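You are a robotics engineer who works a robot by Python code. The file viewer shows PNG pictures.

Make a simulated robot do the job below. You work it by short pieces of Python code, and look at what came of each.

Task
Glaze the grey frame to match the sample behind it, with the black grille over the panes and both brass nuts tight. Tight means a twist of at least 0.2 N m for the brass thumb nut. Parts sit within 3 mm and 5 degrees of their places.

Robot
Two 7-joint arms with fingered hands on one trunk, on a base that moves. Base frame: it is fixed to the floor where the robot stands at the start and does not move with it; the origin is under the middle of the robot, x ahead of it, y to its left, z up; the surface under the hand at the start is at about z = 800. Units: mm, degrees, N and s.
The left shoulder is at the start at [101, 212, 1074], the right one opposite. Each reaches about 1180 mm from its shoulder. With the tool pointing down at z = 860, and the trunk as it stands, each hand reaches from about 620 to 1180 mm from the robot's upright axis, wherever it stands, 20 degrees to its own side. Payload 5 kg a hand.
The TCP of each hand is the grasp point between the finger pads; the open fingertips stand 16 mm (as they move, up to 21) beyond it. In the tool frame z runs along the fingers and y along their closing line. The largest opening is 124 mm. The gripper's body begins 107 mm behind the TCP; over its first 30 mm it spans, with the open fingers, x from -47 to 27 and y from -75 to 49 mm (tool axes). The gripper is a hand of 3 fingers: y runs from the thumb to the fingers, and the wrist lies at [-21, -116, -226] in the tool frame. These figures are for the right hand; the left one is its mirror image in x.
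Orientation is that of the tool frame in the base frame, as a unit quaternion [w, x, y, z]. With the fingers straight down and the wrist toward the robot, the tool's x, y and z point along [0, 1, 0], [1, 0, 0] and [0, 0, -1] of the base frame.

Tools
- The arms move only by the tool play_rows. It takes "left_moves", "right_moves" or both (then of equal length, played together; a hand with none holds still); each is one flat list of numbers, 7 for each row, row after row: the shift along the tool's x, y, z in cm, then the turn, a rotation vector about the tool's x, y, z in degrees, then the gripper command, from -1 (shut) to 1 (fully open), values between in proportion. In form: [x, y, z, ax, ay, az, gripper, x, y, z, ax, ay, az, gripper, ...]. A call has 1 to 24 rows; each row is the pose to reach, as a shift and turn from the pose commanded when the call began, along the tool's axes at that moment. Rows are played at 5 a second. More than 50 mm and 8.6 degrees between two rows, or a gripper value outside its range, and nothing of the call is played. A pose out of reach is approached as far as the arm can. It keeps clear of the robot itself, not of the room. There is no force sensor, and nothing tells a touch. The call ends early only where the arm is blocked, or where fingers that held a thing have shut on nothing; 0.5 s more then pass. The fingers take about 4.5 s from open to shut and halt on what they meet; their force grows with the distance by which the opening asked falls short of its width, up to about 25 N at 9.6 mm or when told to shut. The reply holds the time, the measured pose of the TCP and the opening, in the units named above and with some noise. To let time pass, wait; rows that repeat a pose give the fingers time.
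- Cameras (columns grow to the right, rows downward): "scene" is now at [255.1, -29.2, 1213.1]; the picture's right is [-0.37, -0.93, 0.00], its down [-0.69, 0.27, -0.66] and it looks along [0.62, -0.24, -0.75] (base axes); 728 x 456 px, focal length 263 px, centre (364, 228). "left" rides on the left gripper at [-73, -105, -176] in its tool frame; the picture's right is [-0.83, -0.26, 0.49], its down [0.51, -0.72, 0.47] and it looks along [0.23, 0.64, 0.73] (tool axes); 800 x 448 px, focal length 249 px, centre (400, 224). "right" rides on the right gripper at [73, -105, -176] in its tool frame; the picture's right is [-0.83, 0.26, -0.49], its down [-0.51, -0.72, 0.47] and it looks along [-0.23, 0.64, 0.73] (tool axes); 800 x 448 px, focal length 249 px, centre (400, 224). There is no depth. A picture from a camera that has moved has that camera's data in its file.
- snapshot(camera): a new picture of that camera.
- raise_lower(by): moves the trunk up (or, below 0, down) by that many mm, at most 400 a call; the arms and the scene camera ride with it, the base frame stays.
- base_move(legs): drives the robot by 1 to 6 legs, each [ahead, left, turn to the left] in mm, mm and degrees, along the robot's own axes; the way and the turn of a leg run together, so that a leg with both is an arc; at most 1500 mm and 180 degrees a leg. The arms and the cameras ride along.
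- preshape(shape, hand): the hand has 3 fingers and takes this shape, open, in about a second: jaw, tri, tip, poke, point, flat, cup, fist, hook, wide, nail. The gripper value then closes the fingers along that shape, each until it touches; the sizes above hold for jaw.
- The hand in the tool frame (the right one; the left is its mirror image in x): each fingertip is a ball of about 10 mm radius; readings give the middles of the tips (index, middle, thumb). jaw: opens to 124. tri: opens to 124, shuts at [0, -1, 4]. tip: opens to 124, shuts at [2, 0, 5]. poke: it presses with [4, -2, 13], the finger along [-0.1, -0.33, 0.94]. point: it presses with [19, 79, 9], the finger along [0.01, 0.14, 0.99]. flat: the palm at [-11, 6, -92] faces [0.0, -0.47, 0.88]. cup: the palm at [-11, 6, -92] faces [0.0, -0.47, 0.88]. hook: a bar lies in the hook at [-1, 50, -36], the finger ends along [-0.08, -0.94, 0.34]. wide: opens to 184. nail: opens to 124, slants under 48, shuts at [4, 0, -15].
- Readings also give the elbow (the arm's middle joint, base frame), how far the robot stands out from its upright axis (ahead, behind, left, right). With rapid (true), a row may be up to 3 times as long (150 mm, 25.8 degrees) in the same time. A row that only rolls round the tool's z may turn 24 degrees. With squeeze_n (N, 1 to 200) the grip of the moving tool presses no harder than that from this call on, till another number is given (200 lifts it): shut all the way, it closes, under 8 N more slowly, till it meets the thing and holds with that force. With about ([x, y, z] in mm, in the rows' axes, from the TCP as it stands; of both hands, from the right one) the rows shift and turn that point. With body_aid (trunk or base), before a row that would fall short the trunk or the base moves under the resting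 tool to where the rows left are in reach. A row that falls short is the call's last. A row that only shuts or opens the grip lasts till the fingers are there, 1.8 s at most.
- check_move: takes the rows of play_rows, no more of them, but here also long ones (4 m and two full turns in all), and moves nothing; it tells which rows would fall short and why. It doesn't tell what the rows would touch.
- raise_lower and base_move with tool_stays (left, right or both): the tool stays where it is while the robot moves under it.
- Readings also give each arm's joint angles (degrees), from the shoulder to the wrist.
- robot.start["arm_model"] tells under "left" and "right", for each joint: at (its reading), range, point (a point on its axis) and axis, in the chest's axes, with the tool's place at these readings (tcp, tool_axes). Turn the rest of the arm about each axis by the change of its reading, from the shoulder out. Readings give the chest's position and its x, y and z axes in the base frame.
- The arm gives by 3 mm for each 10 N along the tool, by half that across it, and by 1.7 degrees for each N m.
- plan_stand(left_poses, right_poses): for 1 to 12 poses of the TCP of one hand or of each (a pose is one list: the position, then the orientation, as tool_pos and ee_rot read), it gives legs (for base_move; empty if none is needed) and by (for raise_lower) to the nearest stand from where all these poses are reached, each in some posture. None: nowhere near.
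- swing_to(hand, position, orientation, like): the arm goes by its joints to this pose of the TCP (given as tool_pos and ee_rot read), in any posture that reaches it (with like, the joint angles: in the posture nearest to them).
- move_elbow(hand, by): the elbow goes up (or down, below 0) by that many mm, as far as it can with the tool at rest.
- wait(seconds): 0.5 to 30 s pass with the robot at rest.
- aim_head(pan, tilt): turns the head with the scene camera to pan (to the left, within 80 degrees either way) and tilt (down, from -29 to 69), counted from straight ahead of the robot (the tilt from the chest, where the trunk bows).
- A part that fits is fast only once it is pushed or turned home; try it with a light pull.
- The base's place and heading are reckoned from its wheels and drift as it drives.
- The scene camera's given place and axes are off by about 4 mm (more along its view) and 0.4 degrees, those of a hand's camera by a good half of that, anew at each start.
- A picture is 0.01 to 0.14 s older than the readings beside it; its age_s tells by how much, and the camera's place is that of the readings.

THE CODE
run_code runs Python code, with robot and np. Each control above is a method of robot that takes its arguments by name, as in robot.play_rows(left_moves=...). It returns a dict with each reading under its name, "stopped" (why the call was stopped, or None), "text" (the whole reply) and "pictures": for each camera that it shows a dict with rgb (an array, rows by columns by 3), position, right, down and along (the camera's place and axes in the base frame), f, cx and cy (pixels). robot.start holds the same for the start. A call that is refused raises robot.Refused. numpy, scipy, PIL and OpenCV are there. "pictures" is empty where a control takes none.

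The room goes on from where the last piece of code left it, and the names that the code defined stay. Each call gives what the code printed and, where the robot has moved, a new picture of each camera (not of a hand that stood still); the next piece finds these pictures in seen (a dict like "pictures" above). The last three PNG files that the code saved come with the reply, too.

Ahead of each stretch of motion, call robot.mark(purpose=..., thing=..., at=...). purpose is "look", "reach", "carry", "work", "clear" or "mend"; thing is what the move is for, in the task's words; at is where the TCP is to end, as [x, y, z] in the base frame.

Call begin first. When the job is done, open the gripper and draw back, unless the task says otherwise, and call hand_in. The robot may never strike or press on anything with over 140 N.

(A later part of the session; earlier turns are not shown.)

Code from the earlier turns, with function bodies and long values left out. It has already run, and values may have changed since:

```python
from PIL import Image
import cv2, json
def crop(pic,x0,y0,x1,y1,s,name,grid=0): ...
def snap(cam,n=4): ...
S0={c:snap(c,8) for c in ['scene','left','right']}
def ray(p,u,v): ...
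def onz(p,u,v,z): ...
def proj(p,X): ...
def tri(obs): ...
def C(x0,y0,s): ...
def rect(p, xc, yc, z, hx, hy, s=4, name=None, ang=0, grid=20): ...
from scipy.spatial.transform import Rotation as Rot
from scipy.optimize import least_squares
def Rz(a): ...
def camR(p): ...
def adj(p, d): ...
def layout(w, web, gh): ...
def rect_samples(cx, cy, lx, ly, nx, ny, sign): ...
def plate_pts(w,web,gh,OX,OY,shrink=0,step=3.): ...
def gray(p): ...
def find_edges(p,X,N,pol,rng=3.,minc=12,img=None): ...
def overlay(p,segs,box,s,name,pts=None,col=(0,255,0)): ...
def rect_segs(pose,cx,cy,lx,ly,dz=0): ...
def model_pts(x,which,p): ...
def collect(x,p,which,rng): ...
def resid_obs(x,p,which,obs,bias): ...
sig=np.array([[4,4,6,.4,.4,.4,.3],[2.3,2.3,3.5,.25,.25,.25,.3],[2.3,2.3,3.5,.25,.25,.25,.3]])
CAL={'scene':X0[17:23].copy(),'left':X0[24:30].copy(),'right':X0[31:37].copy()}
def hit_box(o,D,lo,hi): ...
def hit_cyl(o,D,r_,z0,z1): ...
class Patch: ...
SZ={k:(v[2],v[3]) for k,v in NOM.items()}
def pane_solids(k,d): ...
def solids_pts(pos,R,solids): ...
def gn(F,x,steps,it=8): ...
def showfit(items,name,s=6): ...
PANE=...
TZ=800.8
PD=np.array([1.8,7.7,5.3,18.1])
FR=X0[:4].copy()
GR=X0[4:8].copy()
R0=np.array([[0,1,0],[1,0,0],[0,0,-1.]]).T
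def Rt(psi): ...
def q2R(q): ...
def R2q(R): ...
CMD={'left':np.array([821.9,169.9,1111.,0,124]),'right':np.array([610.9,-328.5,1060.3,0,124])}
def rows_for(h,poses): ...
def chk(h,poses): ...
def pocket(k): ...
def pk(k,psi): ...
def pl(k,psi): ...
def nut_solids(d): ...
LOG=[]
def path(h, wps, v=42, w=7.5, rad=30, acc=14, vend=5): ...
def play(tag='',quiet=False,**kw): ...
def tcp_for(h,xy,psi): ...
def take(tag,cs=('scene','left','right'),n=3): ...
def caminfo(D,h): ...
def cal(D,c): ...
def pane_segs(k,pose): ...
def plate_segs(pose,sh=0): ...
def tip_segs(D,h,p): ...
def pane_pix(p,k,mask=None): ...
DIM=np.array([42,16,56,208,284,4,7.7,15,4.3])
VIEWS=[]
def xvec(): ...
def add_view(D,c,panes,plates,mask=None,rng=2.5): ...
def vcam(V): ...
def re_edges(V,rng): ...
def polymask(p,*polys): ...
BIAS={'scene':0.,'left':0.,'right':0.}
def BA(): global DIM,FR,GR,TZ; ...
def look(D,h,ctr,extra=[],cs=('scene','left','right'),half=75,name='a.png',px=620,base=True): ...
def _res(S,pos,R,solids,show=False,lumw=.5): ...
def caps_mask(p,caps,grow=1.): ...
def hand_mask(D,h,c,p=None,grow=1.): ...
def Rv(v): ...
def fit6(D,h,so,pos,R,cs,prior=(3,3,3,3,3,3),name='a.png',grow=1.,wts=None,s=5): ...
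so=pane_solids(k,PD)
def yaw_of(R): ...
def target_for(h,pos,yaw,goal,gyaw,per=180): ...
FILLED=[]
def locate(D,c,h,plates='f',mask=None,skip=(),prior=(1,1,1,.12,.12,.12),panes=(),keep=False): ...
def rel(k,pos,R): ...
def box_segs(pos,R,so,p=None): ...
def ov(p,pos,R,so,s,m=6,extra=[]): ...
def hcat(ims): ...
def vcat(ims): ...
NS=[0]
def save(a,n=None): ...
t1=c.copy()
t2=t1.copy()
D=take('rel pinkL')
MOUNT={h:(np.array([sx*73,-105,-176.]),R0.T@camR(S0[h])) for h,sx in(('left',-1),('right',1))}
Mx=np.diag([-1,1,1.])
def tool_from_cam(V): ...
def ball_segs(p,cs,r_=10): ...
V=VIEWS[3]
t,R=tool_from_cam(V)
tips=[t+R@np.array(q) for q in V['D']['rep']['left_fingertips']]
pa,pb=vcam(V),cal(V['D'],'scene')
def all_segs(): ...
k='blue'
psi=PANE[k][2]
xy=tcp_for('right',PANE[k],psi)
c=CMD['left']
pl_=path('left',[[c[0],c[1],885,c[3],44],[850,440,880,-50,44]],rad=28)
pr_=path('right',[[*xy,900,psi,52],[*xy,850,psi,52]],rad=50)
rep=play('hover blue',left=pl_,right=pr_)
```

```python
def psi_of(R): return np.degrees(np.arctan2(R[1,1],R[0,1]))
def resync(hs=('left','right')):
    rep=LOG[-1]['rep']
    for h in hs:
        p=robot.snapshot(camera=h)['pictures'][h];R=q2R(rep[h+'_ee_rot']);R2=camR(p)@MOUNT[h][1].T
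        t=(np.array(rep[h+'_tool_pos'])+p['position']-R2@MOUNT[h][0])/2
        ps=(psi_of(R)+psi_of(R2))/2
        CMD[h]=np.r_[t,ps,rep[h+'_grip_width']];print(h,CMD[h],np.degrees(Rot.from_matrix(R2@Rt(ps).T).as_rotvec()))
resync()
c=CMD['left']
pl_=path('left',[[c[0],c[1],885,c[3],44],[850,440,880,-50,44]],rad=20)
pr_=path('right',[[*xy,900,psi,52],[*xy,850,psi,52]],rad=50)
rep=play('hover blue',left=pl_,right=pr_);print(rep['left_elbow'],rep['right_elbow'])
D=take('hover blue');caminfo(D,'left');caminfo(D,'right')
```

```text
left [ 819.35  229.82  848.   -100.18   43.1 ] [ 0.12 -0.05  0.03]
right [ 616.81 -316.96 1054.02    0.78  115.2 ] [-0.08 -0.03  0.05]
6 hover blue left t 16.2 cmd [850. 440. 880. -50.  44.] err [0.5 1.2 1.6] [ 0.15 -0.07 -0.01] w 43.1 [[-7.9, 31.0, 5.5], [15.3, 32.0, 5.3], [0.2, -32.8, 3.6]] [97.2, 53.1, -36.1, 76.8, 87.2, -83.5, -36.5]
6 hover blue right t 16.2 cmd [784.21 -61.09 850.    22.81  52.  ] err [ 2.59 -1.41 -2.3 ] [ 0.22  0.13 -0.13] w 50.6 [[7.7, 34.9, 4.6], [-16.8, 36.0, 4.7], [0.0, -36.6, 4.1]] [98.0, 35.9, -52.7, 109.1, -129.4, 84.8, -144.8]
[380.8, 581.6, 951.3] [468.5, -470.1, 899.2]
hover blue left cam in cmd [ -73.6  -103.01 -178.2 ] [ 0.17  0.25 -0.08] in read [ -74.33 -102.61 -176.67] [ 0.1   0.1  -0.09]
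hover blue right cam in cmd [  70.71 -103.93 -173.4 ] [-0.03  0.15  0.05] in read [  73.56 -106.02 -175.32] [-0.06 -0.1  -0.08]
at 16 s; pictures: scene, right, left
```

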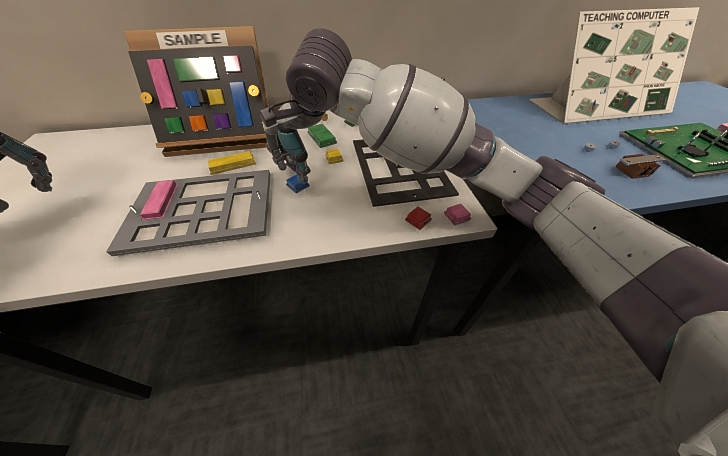

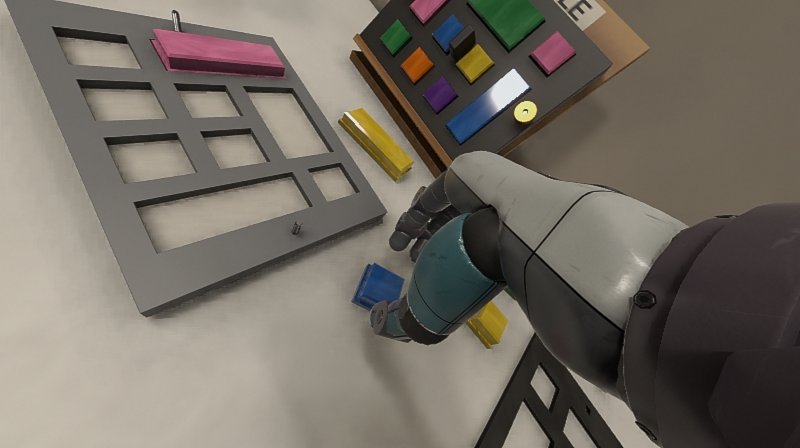

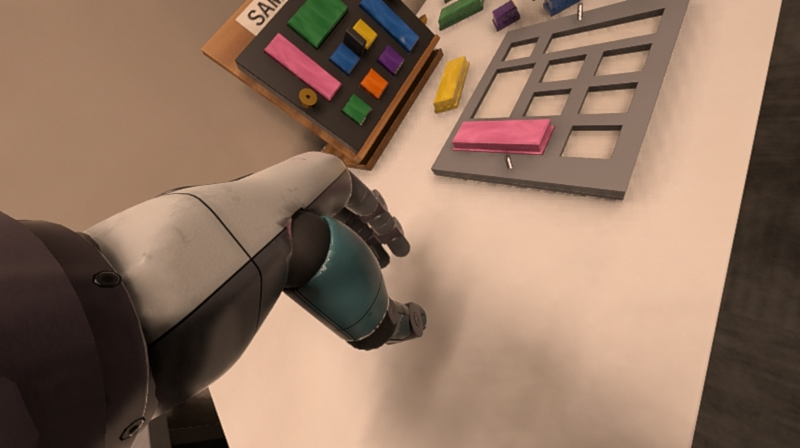

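```python
import inspect
PRI=np.array([.7,.7,.7,.08,.08,.08])
def BA(verbose=True):
    global FR,GR,DIM,TZ
    ks=list(PANE);cn=['scene','left','right']
    x0=np.r_[FR,GR,DIM[[0,3,4,5,6,7,8]],TZ,np.concatenate([np.r_[CAL[c],BIAS[c]] for c in cn]),np.concatenate([PANE[k][:2] for k in ks]),np.concatenate([V['d'] for V in VIEWS])]
    ng=37+2*len(ks)
    def Fv(x,j):
        V=VIEWS[j];w=x[8];xv=np.r_[x[:8],w,58-w,w+14,x[9:15]];i=16+7*cn.index(V['c']);d=x[ng+6*j:ng+6*j+6]
        p=adj(adj(V['D'][V['c']],x[i:i+6]),d);out=[]
        for wh,o in V['edges'].items():
            e=resid_obs(xv,p,wh,o,x[i+6])/.3;out.append(np.sign(e)*np.sqrt(np.log1p(e*e))*.4)
        for k,uv in V['pts'].items():
            m=37+2*ks.index(k);e=(proj(p,np.r_[x[m:m+2],x[15]+9])-uv)/.3;out.append(np.sign(e)*np.sqrt(np.log1p(e*e))*2)
        out.append(d/PRI*(3 if V['c']=='scene' else 1))
        return np.concatenate(out)
    def Fp(x): return np.r_[x[16:37]/sig.ravel(),(x[6]-x[14]-x[15])/.3,(x[15]-799.7)/.7]
    def F(x): return np.concatenate([Fv(x,j) for j in range(len(VIEWS))]+[Fp(x)])
    def J(x):
        B=[]
        for j in range(len(VIEWS)+1):
            f=(lambda y:Fv(y,j)) if j<len(VIEWS) else Fp
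            f0=f(x);M=np.zeros((len(f0),len(x)))
            if j<len(VIEWS):
                i=16+7*cn.index(VIEWS[j]['c']);ids=list(range(16))+list(range(i,i+7))+[37+2*ks.index(k)+a for k in VIEWS[j]['pts'] for a in(0,1)]+list(range(ng+6*j,ng+6*j+6))
            else: ids=range(37)
            for i in ids:
                y=x.copy();y[i]+=1e-4;M[:,i]=(f(y)-f0)/1e-4
            B.append(M)
        return np.vstack(B)
    so=least_squares(F,x0,J,x_scale='jac',max_nfev=25);x=so.x;sd=np.sqrt(np.diag(np.linalg.pinv(so.jac.T@so.jac)))
    FR=x[:4].copy();GR=x[4:8].copy();DIM=np.r_[x[8],58-x[8],x[8]+14,x[9:15]];TZ=x[15]
    for i,c in enumerate(cn): CAL[c]=x[16+7*i:22+7*i].copy();BIAS[c]=x[22+7*i]
    for i,k in enumerate(ks): PANE[k]=np.r_[x[37+2*i:39+2*i],PANE[k][2]]
    print('FR',FR,'+-',sd[:4],'GR',GR,'DIM',DIM,'TZ %.2f'%TZ)
    if verbose: print(x[16:37].reshape(3,7))
    for j,V in enumerate(VIEWS):
        V['d']=x[ng+6*j:ng+6*j+6].copy();p=vcam(V);V['D'][V['c']+'_fit']=p
        if verbose: print(V['D']['tag'],V['c'],V['d'],[(wh,len(e),round(float(np.median(np.abs(e))),2)) for wh,o in V['edges'].items() for e in [resid_obs(xvec(),p,wh,o,BIAS[V['c']])]],toolerr(V) if V['c']!='scene' else '')
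def toolerr(V):
    t,R=tool_from_cam(V);c=V['D']['cmd'][V['c']];return np.r_[t-c[:3],np.degrees(Rot.from_matrix(R@Rt(c[3]).T).as_rotvec())]
SEAT=-5.3
def solid_mask(p,pos,R,so,grow=3):
    M=np.zeros(p['rgb'].shape[:2],np.uint8);P=solids_pts(pos,R,so)
    if ((P-p['position'])@p['along']).min()>5:
        cv2.fillConvexPoly(M,cv2.convexHull(((proj(p,P)-.5)*16).astype(np.int32)),1,shift=4)
    return cv2.dilate(M,np.ones((2*grow+1,2*grow+1),np.uint8))>0
def occ(D,c,h,held=None):
    p=cal(D,c);M=hand_mask(D,h,c,grow=3)
    if c in('left','right') and c!=h: M|=hand_mask(D,c,c,grow=3)
    if c!=h:
        cm_=D['cmd'][h];w=cm_[:3]+Rt(cm_[3])@[21 if h=='left' else -21,-116,-226];e=np.array(D['rep'][h+'_elbow'])
        M|=caps_mask(p,[(w,60,(w+e)/2,85),((w+e)/2,85,e,60)])
    for k in FILLED: M|=solid_mask(p,pocket(k)+[0,0,SEAT],Rz(FR[3]),pane_solids(k,PD),2)
    if held: M|=solid_mask(p,*held,4)
    return M
locate(D,'scene','right','f',mask=occ(D,'scene','right'))
locate(D,'left','right','f',mask=occ(D,'left','right'),panes=['purple'],keep=True)
locate(D,'right','right','fg',mask=occ(D,'right','right'),panes=['blue','yellow'],keep=True)
BA(False)
for V in VIEWS: re_edges(V,1.3)
BA()
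so=pane_solids('pinkL',PD)
pos,R=fit6(D,'right',[('b',so[0][1][:2]+(4.5,),so[0][2]),so[1]],pocket('pinkL')+[0,0,-5],Rz(FR[3]),['scene','left','right'],name='f1.png')
print(rel('pinkL',pos,R))
save(np.array(overlay(D['right_fit'],[],(40,0,400,260),5,None)))
```

```text
locate scene [ 0.14 -0.07  0.08  0.   -0.01 -0.01] 1109 0.1 []
locate left [-0.64  1.41 -0.05 -0.02  0.04  0.02] 1054 0.12 [0.08 0.02]
locate right [ 1.04 -0.4   0.79 -0.08 -0.04  0.  ] 1265 0.16 [ 0.03  0.19 -5.49 -1.98]
FR [778.41 150.16 816.17 -10.75] +- [0.58 0.71 0.67 0.09] GR [ 772.31 -335.32  803.67   79.44] DIM [ 41.89  16.11  55.89 208.08 283.9    3.81   7.61  14.43   4.73] TZ 799.62
FR [778.41 150.16 816.17 -10.75] +- [0.58 0.71 0.67 0.09] GR [ 772.32 -335.33  803.67   79.44] DIM [ 41.89  16.11  55.89 208.09 283.9    3.8    7.61  14.42   4.73] TZ 799.62
[[-1.85 -0.07  1.11  0.1   0.12 -0.27 -0.06]
 [ 0.19 -0.56  3.71  0.2  -0.11  0.02 -0.03]
 [ 1.82 -0.68 -2.19 -0.15  0.11 -0.26 -0.01]]
start scene [-0.01 -0.    0.    0.    0.   -0.  ] [('f', 1274, 0.1), ('g', 930, 0.08)] 
start left [ 0.26 -0.28  0.02 -0.05 -0.02 -0.  ] [('f', 779, 0.13), ('g', 179, 0.1)] [-0.29 -0.02  0.76  0.02  0.03  0.03]
start right [-0.22 -0.   -0.42  0.01  0.02 -0.02] [('f', 1095, 0.09), ('g', 940, 0.05)] [-0.26  0.01 -0.33 -0.03 -0.02  0.01]
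hover pinkL left [-0.68  0.07 -0.14  0.12  0.03  0.01] [('g', 221, 0.08)] [-0.68 -1.03  1.41  0.25  0.01  0.05]
grasp pinkL left [ 0.61 -0.77  0.44 -0.02 -0.04 -0.03] [('g', 255, 0.07)] [-0.05  0.61  1.43  0.19 -0.06  0.35]
hover blue left [-0.17  0.92 -0.18 -0.04  0.02  0.02] [('f', 1054, 0.09)] [ 1.    0.17  1.92  0.33 -0.06  0.07]
hover blue right [ 0.39 -0.06  0.33 -0.03 -0.01 -0.  ] [('f', 1054, 0.09), ('g', 214, 0.15)] [ 2.15 -1.59 -2.81  0.14  0.06 -0.05]
fit6 ['scene', 'left', 'right'] [ 0.06  0.09 -0.78  1.82 -0.43 -0.08] 4.41
(array([ 0.04,  0.1 , -5.78]), array([ 1.87, -0.08, -0.08]))
at 16 s; pictures: f1.png, v3.png
```

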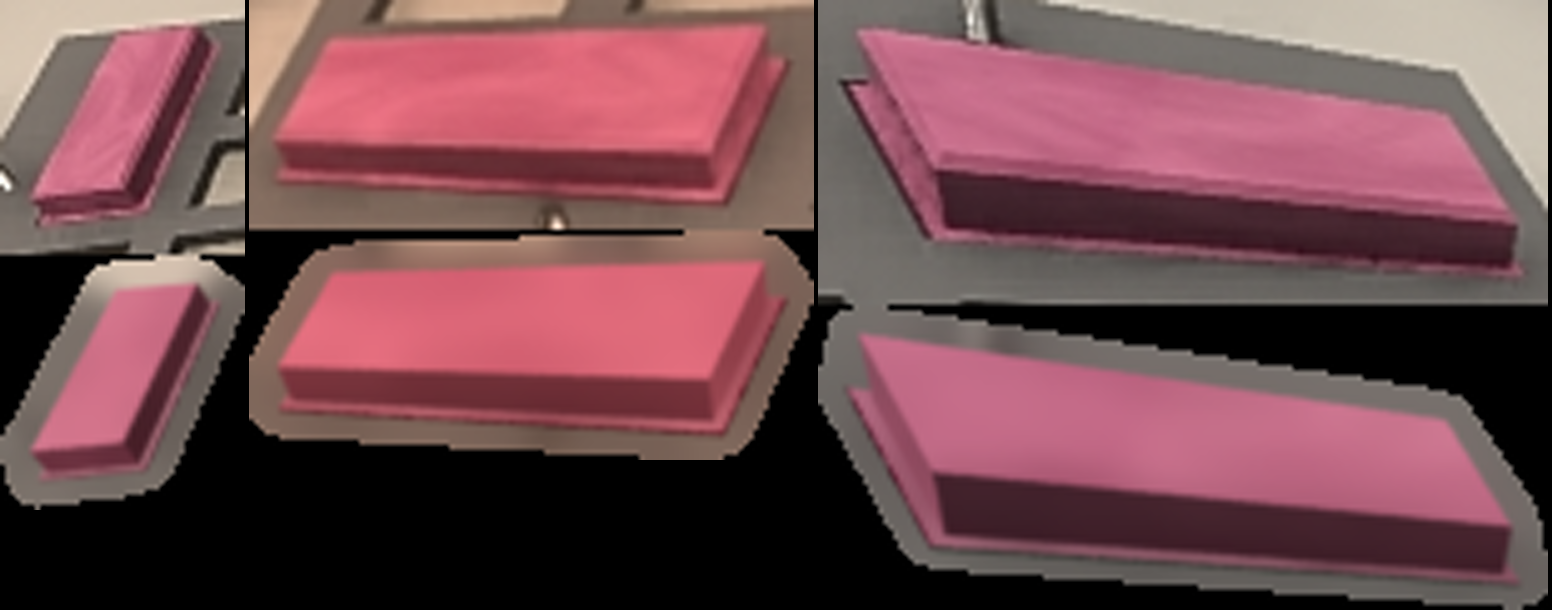

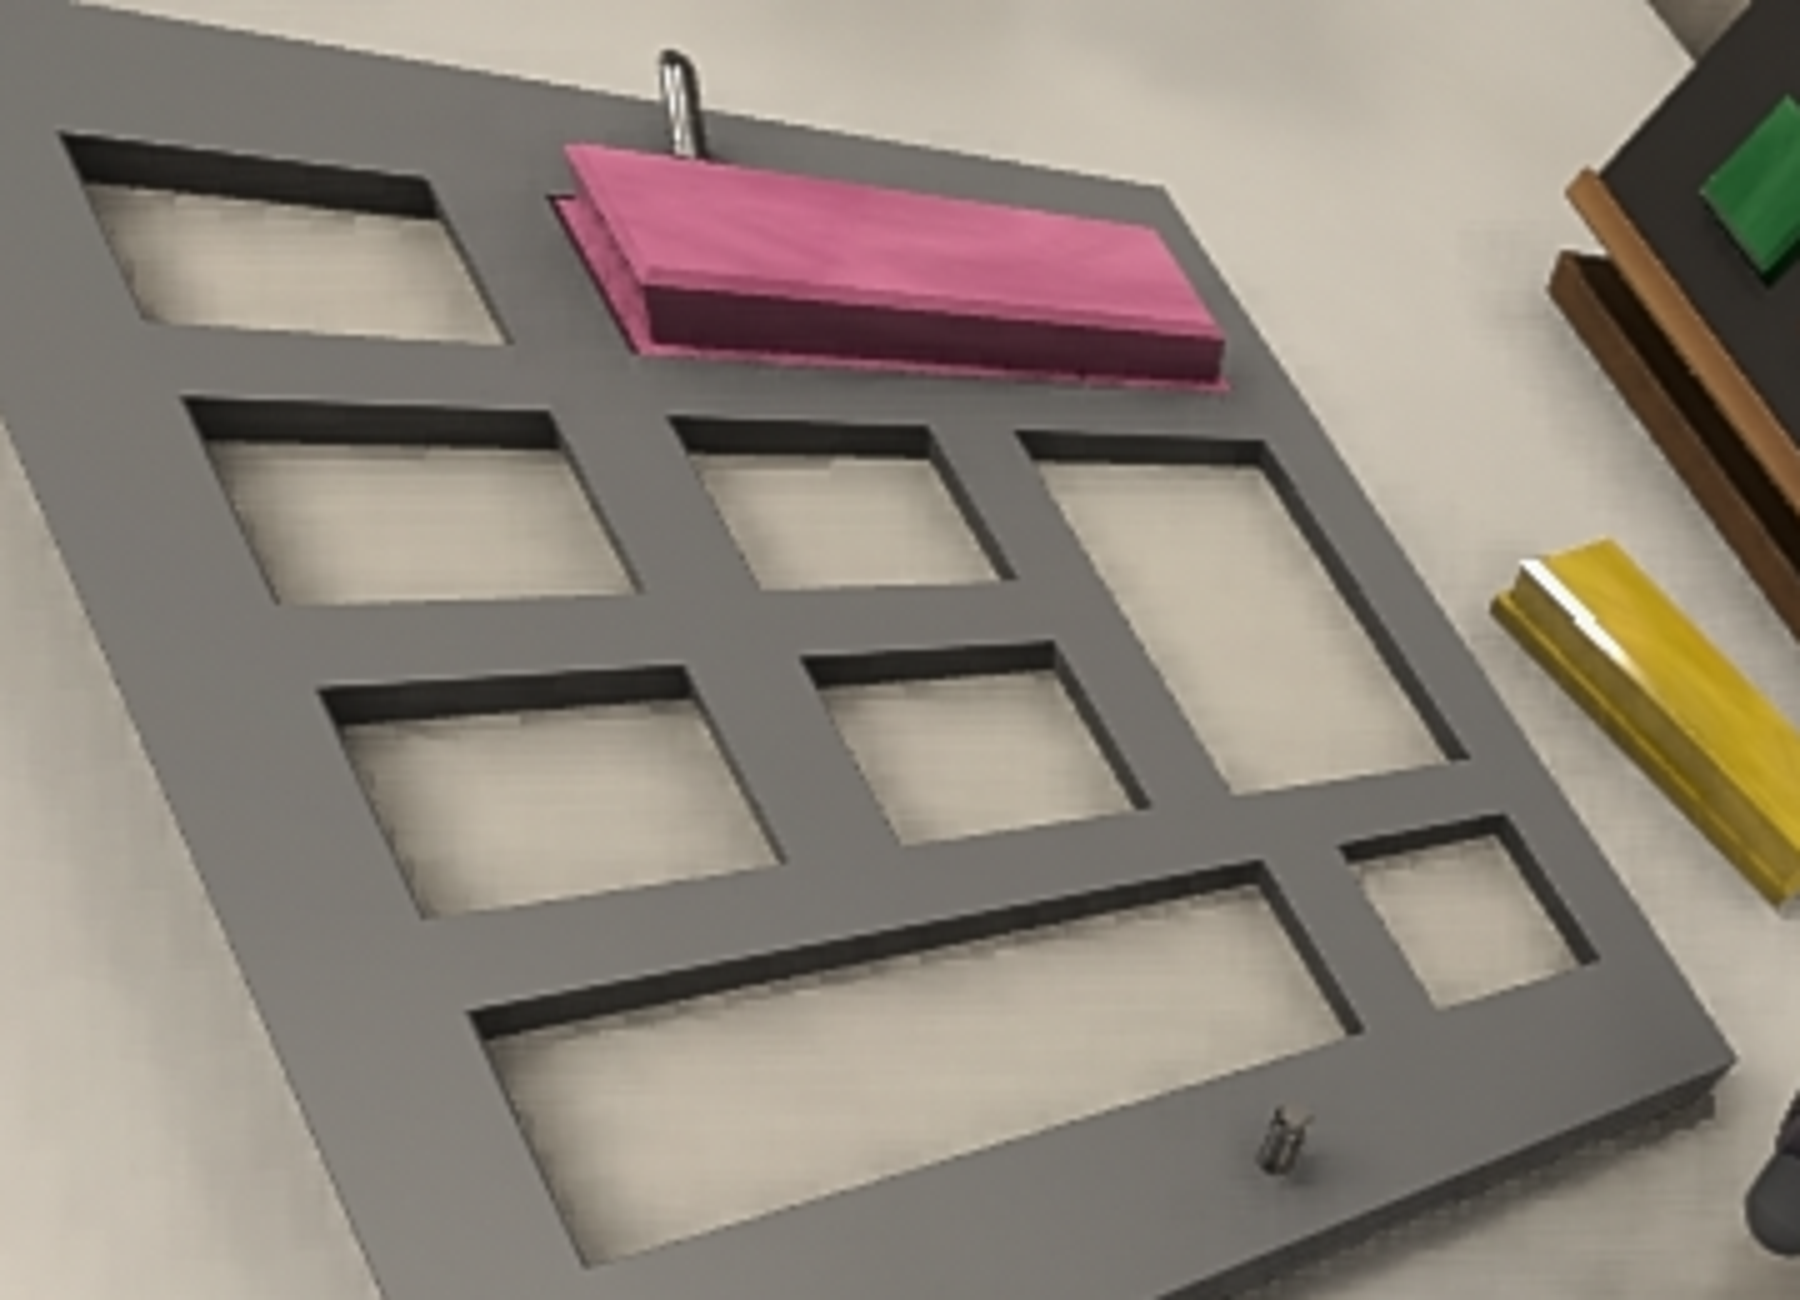

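```python
VIEWS[-1]['pts'].pop('yellow')
def hit_poly(o,D,Np,dp):
    den=D@Np.T.astype(np.float32);den=np.where(np.abs(den)<1e-9,1e-9,den);t=(dp-Np@o).astype(np.float32)/den
    tn=np.where(den<0,t,-np.inf);tf=np.where(den>0,t,np.inf).min(1);ax=tn.argmax(1);t=tn.max(1)
    return np.where((t<tf)&(t>0),t,np.inf),ax
def _basis(S,pos,R,solids):
    o=(R.T@(S.p['position']-pos)).astype(np.float32);D=S.D@R.astype(np.float32);best=np.full(len(D),np.inf);lab=np.zeros(len(D),int);n=1
    for sd in solids:
        if sd[0]=='b' and len(sd)>3:
            lo,hi,bw,bh=sd[1:];Np=[[1,0,0],[-1,0,0],[0,1,0],[0,-1,0],[0,0,1],[0,0,-1]];dp=[hi[0],-lo[0],hi[1],-lo[1],hi[2],-lo[2]]
            for q,e in zip(Np[:4],dp[:4]): Np.append([q[0]*bh,q[1]*bh,bw]);dp.append(e*bh+(hi[2]-bh)*bw)
            t,ax=hit_poly(o,D,np.array(Np,float),np.array(dp));ax=np.array([0,0,1,1,2,2,3,4,5,6])[ax];m=7
        else:
            t,ax=hit_box(o,D,sd[1],sd[2]) if sd[0]=='b' else hit_cyl(o,D,*sd[1:]);m=3
        w=t<best;best[w]=t[w];lab[w]=n+ax[w];n+=m
    lab=lab.reshape(S.h*S.ss,S.w*S.ss);B=[]
    for k in range(n):
        m=cv2.GaussianBlur((lab==k).astype(np.float32),(0,0),S.blur*S.ss*.7)
        B.append(cv2.resize(m,(S.w,S.h),interpolation=cv2.INTER_AREA))
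    return np.stack(B,-1)
Patch.basis=_basis
def pane_solids(k,d,z0=0):
    lx,ly=SZ[k];fm,bm,fh,h=d[:4];bw,bh=(d[4:] if len(d)>4 else BEV)
    return [('b',(-(lx-fm)/2,-(ly-fm)/2,z0),((lx-fm)/2,(ly-fm)/2,fh)),('b',(-(lx-bm)/2,-(ly-bm)/2,fh),((lx-bm)/2,(ly-bm)/2,h),bw,bh)]
BEV=(2.5,1.5)
def getV(tag,c): return [V for V in VIEWS if V['D']['tag']==tag and V['c']==c][0]
k='blue';v=PANE[k];Vs=[getV('hover blue','right'),getV('hover pinkL','left'),getV('grasp pinkL','left'),getV('start','left'),getV('start','right')]
pas=[Patch(vcam(V),solids_pts(np.r_[v[:2],TZ],Rz(v[2]),pane_solids(k,PD)),ss=4,m=5,mask=V['mask'],blur=.9 if V['c']=='left' else .5) for V in Vs]
w,e=gn(lambda x:np.concatenate([pa.res(x[:3],Rz(x[3]),pane_solids(k,x[4:])) for pa in pas]),np.r_[v[:2],TZ,v[2],PD[:3],18.8,BEV],[.3,.3,.3,.6,.5,.5,.4,.4,.5,.4],15)
print(w,e,v,TZ);it=[(pa,w[:3],Rz(w[3]),pane_solids(k,w[4:])) for pa in pas[:3]]
k='pinkL';pas=[Patch(D[c+'_fit'],solids_pts(pocket(k)+[0,0,-6],Rz(FR[3]),pane_solids(k,PD,4.5)),ss=4,m=5,blur=.9 if c=='left' else .5) for c in('left','right','scene')]
w2,e=gn(lambda x:np.concatenate([pa.res(np.r_[x[:2],FR[2]-6],Rz(x[2]),pane_solids(k,x[3:],5.5)) for pa in pas]),np.r_[pocket(k)[:2],FR[3],2,7.7,6,19,BEV],[.3,.3,.4,.5,.5,.4,.4,.5,.4],15)
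print(w2,e,pocket(k))
showfit(it,'f2.png',6)
```

```text
[785.68 -64.54 799.25  22.96   1.78   7.25   7.08  18.83   2.46   0.29] 2.7014311206292976 [785.74 -64.52  22.81] 799.6190441469855
[823.69 229.33 -10.8   -0.38   5.89   6.42  20.18   2.11   2.01] 3.4920243434327873 [823.14 230.22 816.17]
at 16 s; pictures: f2.png
```

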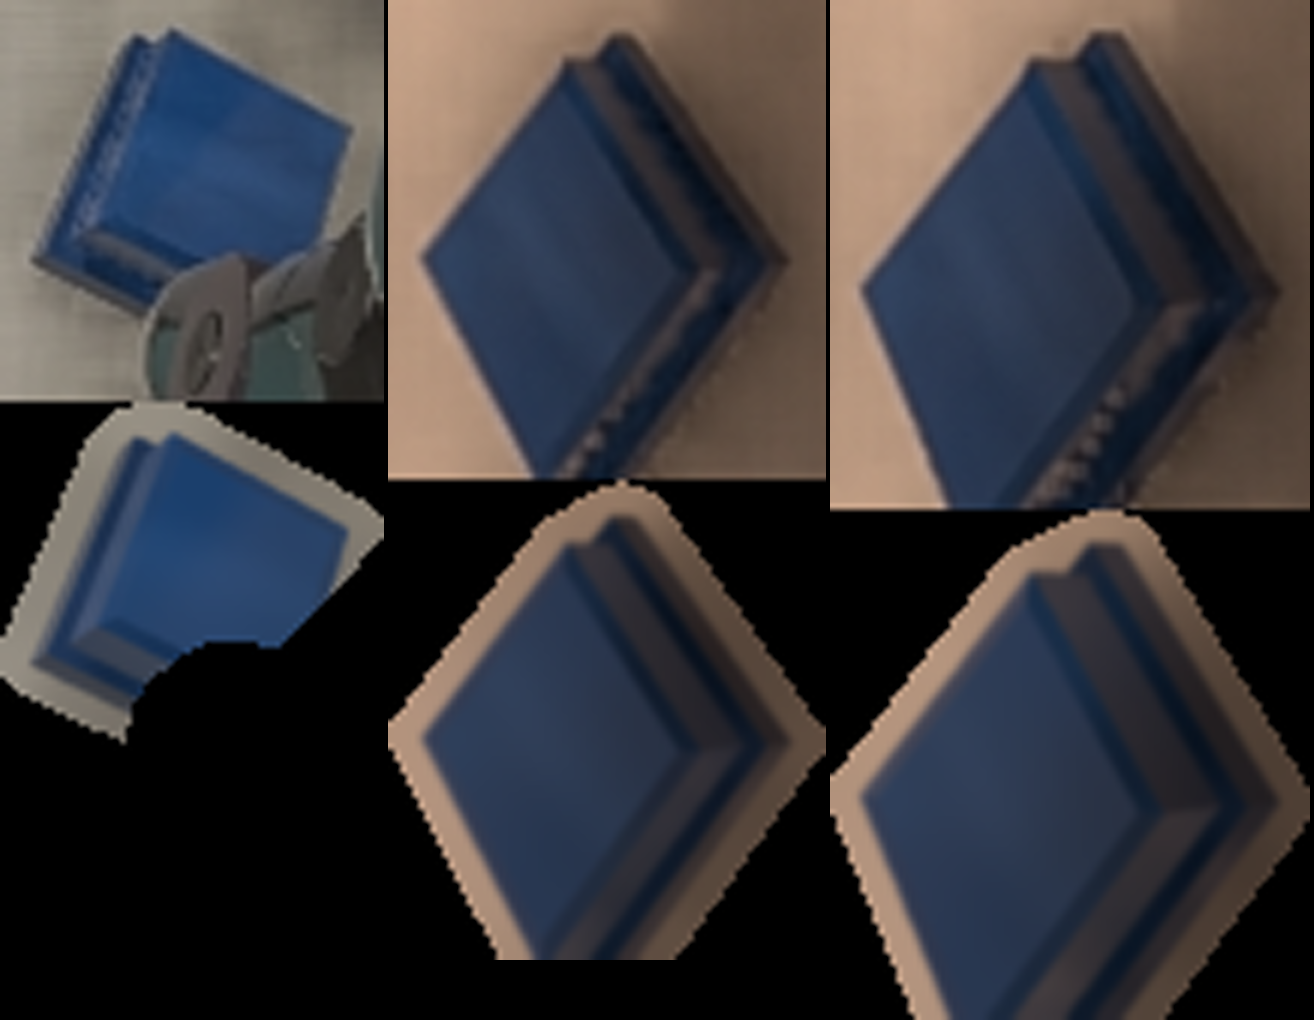

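```python
def zoom(p,box,s,gain=1.,segs=[]):
    q=dict(p);q['rgb']=np.clip(p['rgb']*gain,0,255).astype(np.uint8);return np.array(overlay(q,segs,box,s,None))
save(zoom(D['right_fit'],(145,22,295,84),12.5,1.2))
save(hcat([zoom(getV('grasp pinkL','left')['D']['left'],(415,228,478,298),14,1.2),zoom(D['right_fit'],(346,256,410,326),14,1.6)]))
save(zoom(D['left_fit'],(447,110,559,160),16,1.))
```

```text
at 16 s; pictures: v4.png, v5.png, v6.png
```

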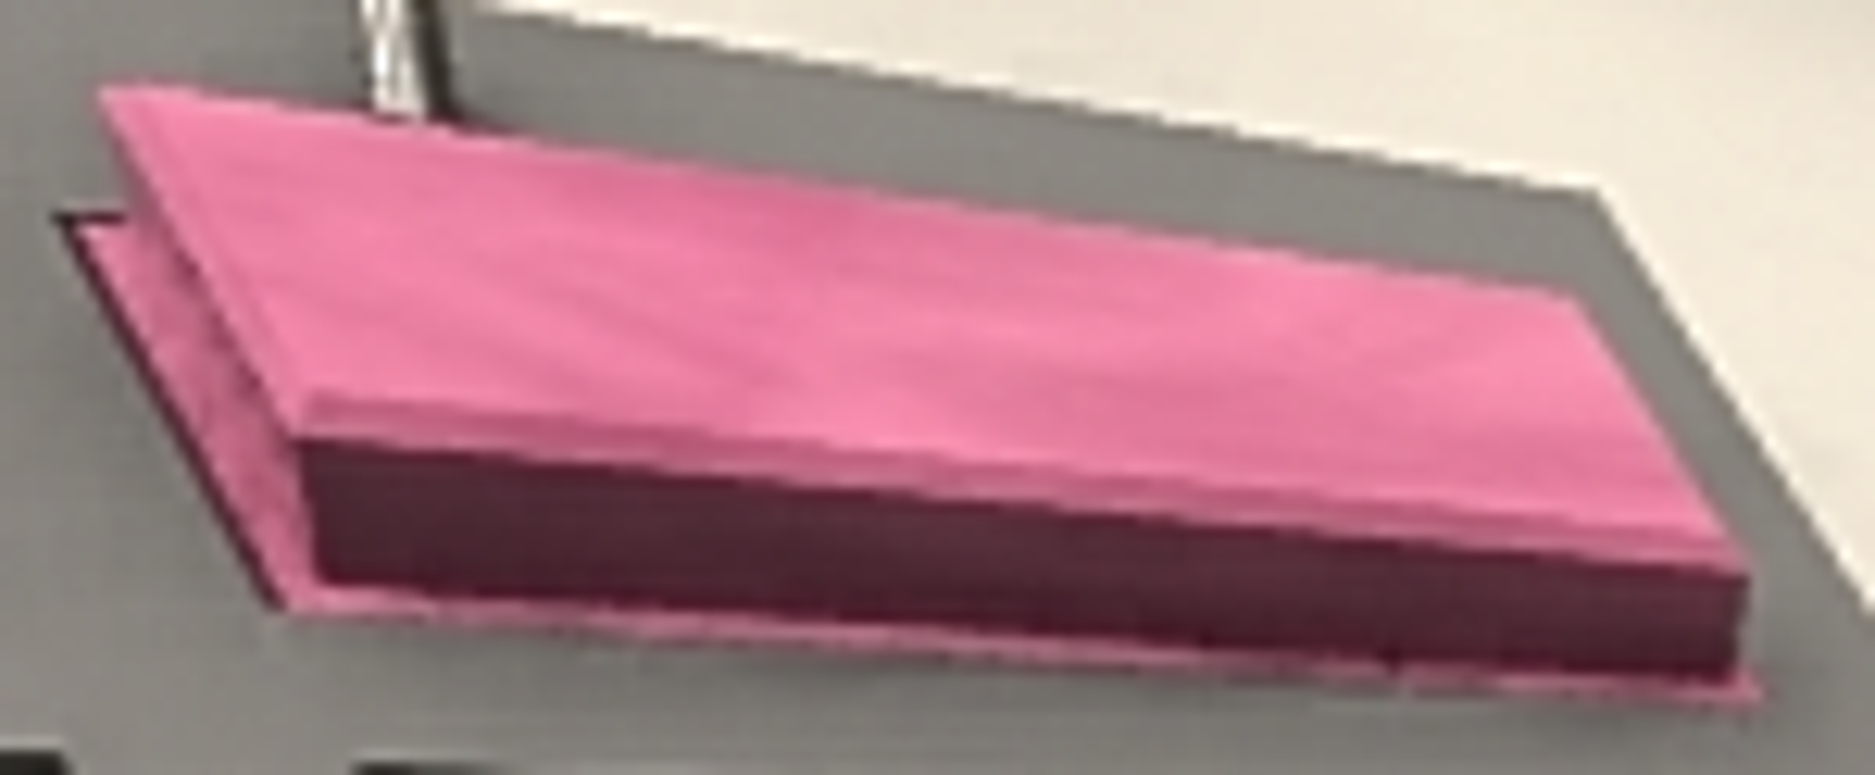

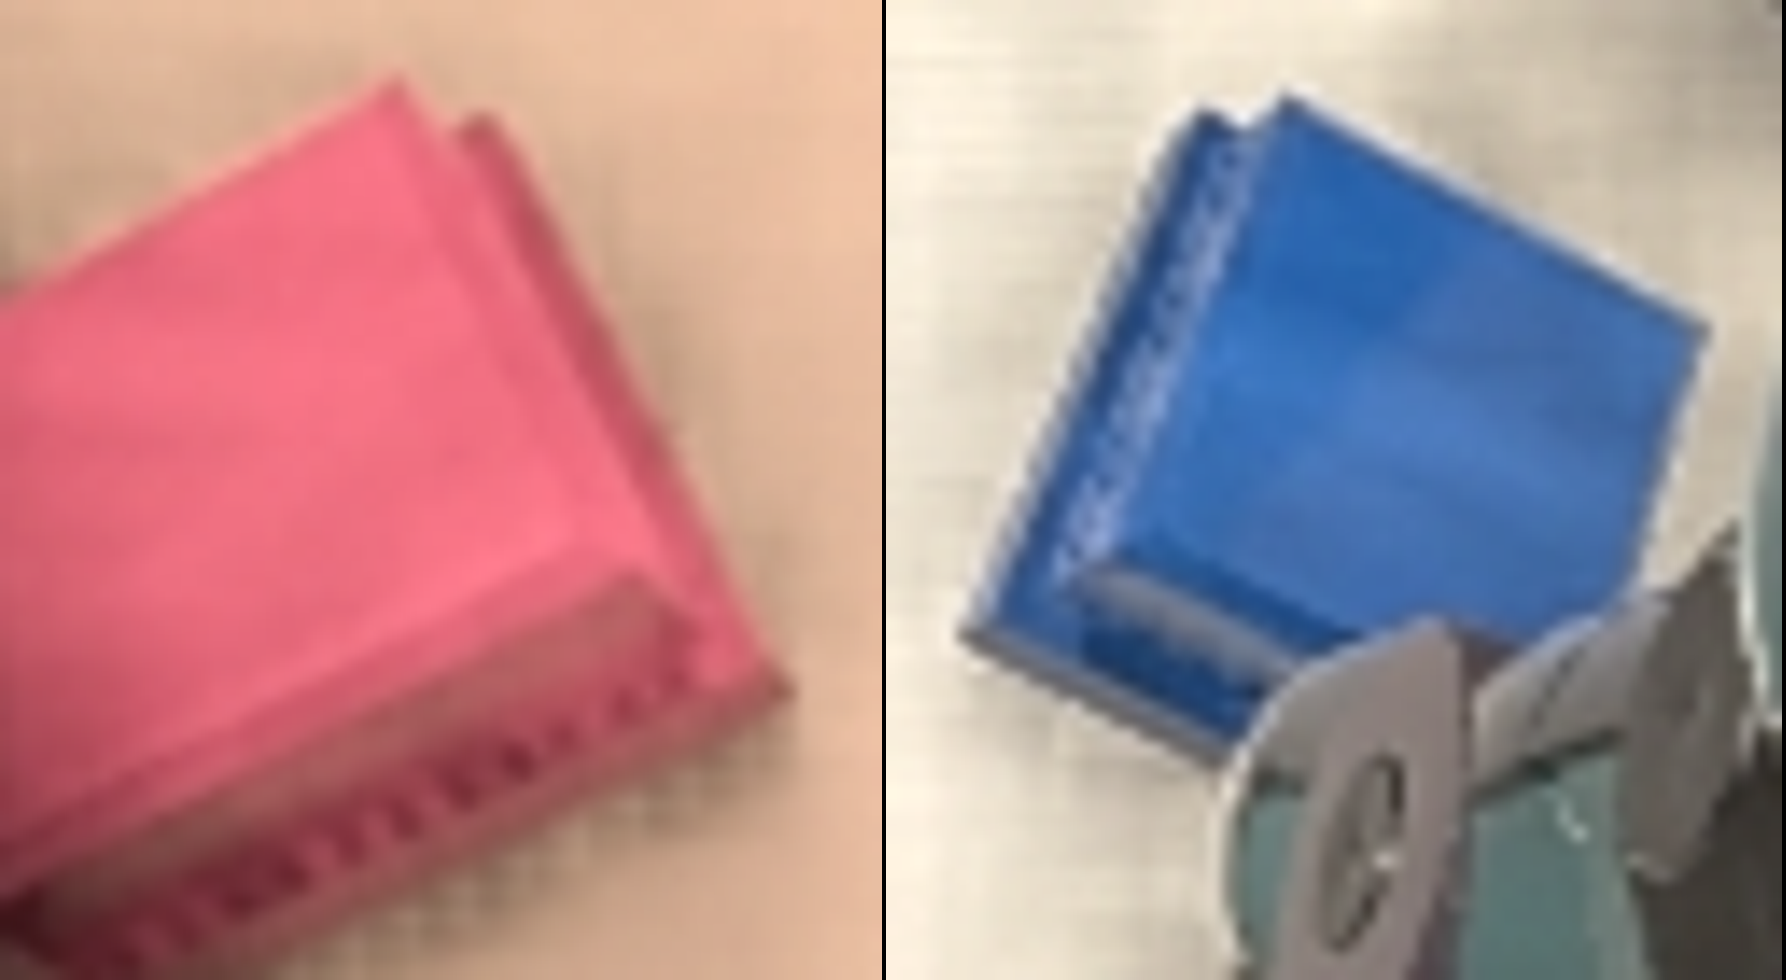

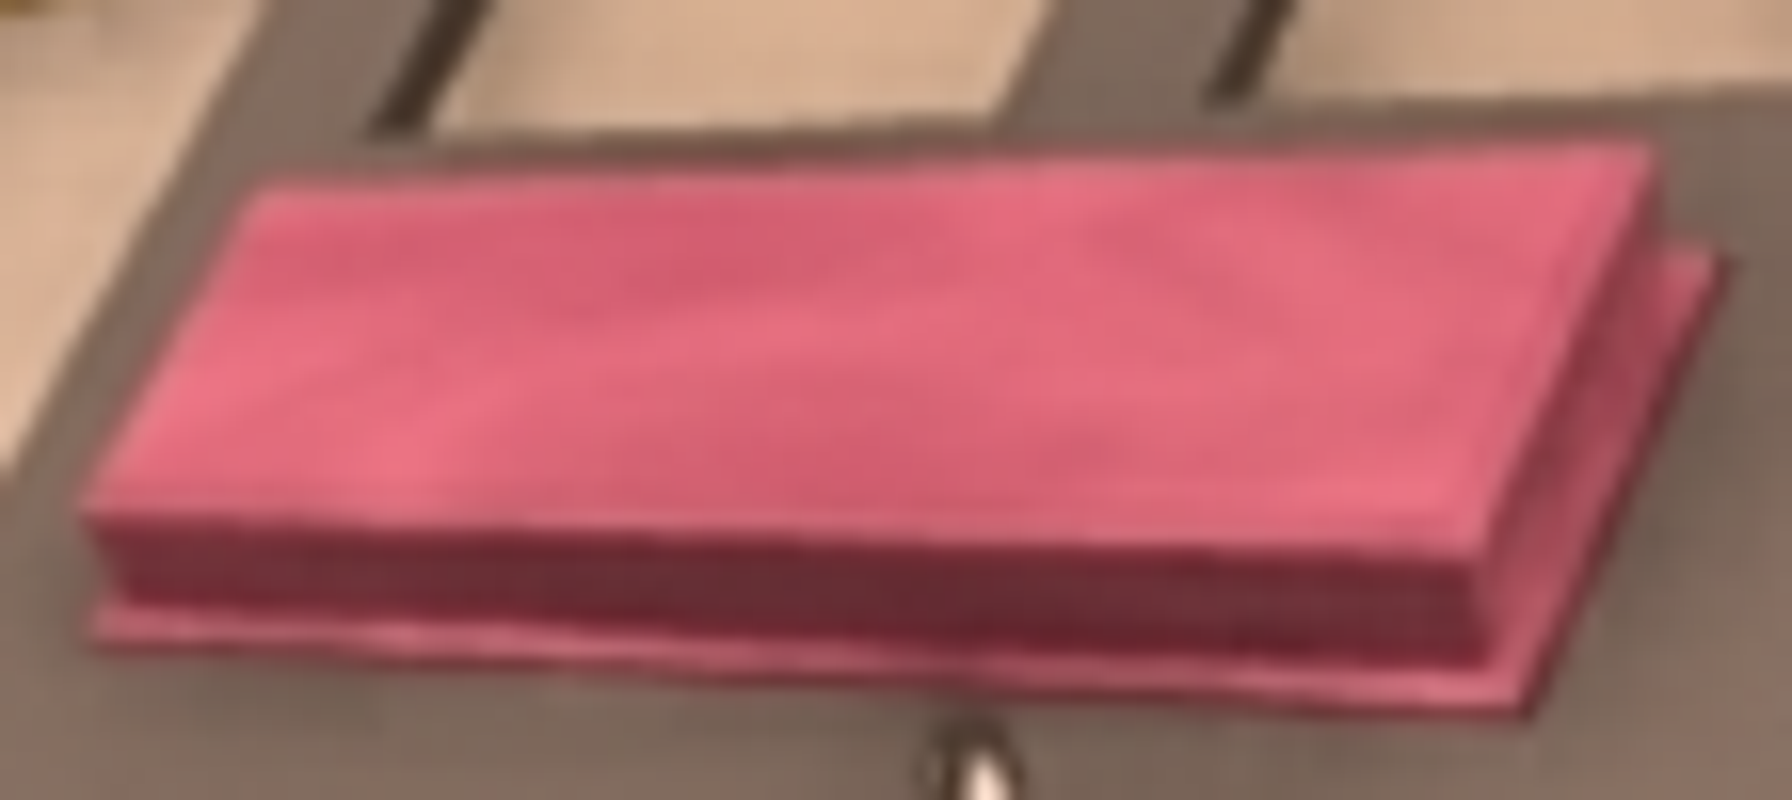

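```python
a=C(145,22,12.5);b=C(447,110,16);pr,pl2=D['right_fit'],D['left_fit']
ob=[(pr,a(290,435),-1,-1,'s'),(pr,a(318,584),-1,-1,'b'),(pr,a(1752,574),1,-1,'s'),(pr,a(1738,680),1,-1,'b'),(pr,a(96,90),-1,1,'s'),(pr,a(305,392),-1,-1,'t'),(pr,a(1577,298),1,1,'s'),(pr,a(75,228),-1,1,'f'),
(pl2,b(1483,555),-1,1,'s'),(pl2,b(1495,668),-1,1,'b'),(pl2,b(77,512),1,1,'s'),(pl2,b(120,602),1,1,'b'),(pl2,b(1657,142),-1,-1,'s'),(pl2,b(1724,255),-1,-1,'f'),(pl2,b(1524,706),-1,1,'f'),(pl2,b(252,188),1,-1,'s')]
def F(x):
    o=[]
    for p,uv,sx,sy,t in ob:
        m={'s':0,'b':0,'t':-x[7],'f':x[9]}[t];z={'s':x[6],'b':x[5],'t':x[8],'f':x[5]}[t]
        o+=list(proj(p,pocket('pinkL')+Rz(FR[3]+x[2])@[x[0]+sx*(x[3]/2+m),x[1]+sy*(x[4]/2+m),z])-uv)
    return np.array(o)
so_=least_squares(F,[0,0,0,107,35,0,11,2,13,2.5]);print(so_.x,so_.fun)
k='blue';v=PANE[k]
pas=[Patch(vcam(V),solids_pts(np.r_[v[:2],TZ],Rz(v[2]),pane_solids(k,PD)),ss=4,m=5,mask=V['mask'],blur=.9 if V['c']=='left' else .5) for V in Vs]
w,e=gn(lambda x:np.concatenate([pa.res(np.r_[x[:2],TZ],Rz(x[2]),pane_solids(k,x[3:])) for pa in pas]),np.r_[v[:2],v[2],2,7,4.5,19,2.5,1.5],[.3,.3,.6,.5,.5,.4,.4,.5,.4],15);print(w,e)
```

```text
[  0.55  -0.8    0.19 108.12  35.53   0.32  12.24   1.82  14.28   2.48] [-0.16 -0.07 -0.    0.21  0.19 -0.34 -0.21  0.21 -0.11 -0.02 -0.   -0.    0.24  0.52  0.01 -0.39 -0.21 -0.39 -0.02  0.2  -0.01  0.06  0.28  0.59  0.18  0.16 -0.23 -0.41
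 -0.14 -0.28  0.09  0.24]
[785.61 -64.53  22.98   1.75   7.2    6.84  18.72   2.45   0.51] 2.7070099440821025
at 16 s; pictures: none, as the robot has not moved
```

```python
PD=np.array([1.8,7.1,5.3,18.8]);BEV=(2.3,.8);SEAT=-5
CMD['right'][:3]+=[2.15,-1.55,-2.6];CMD['left'][:3]+=[.8,.3,1.7]
ZG=819.
def grasp(h,k,psi,wopen=50,wshut=24,z=None,dxy=(0,0)):
    xy=tcp_for(h,PANE[k],psi)+dxy;z=z or ZG
    rep=play('grasp '+k,**{h:path(h,[[*xy,z,psi,wopen]])+[[*xy,z,psi,wshut]]},squeeze_n=14)
    return take('grasp '+k)
def fit6(D,h,so,pos,R,cs,prior=(3,3,3,3,3,3),name=True,grow=0.,wts=None,s=6,xm={}):
    pas=[]
    for c in cs:
        p=D.get(c+'_fit') or cal(D,c);M=hand_mask(D,h,c,p,grow)
        if c in xm: M|=xm[c]
        pas.append(Patch(p,solids_pts(pos,R,so),ss=4,m=5,mask=M,blur=.9 if c=='left' else .5))
    wts=wts or [1]*len(cs)
    F=lambda x:np.concatenate([w*pa.res(pos+x[:3],Rv(x[3:])@R,so) for w,pa in zip(wts,pas)]+[x/np.array(prior)*25])
    x,e=gn(F,np.zeros(6),[.4,.4,.4,1,1,.6],12)
    if name: NS[0]+=1;showfit([(pa,pos+x[:3],Rv(x[3:])@R,so) for pa in pas],'f%d.png'%NS[0],s)
    print('fit6',cs,x,round(e,2));return pos+x[:3],Rv(x[3:])@R
k='blue';so=pane_solids(k,PD)
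D=grasp('right',k,PANE[k][2])
hp=(np.r_[PANE[k][:2],TZ],Rz(PANE[k][2]),so)
V=locate(D,'right','right','fg',mask=occ(D,'right','right',hp),keep=True);print(toolerr(V))
pos,R=fit6(D,'right',so,hp[0],hp[1],['right'],prior=(3,3,.5,2,2,3))
save(hcat([ov(D['right_fit'],pos,R,so,10,m=14),ov(cal(D,'scene'),pos,R,so,14,m=12)]))
```

```text
7 grasp blue right t 18.6 cmd [784.38 -61.29 819.    22.81  24.  ] err [-0.18  1.69  2.2 ] [ 0.22  0.13 -0.13] w 32.1 [[7.7, 24.0, 4.9], [-15.9, 24.6, 4.7], [-0.5, -26.2, 3.2]] [96.1, 36.2, -53.9, 109.4, -131.2, 82.8, -144.3]
locate right [-1.4   1.18  0.8  -0.02  0.05  0.03] 1162 0.11 []
[-0.76  1.04  0.12  0.18  0.08 -0.05]
fit6 ['right'] [-0.42 -0.21  0.18  1.    0.18  0.88] 4.39
at 19 s; pictures: scene, right, f7.png, v8.png
```

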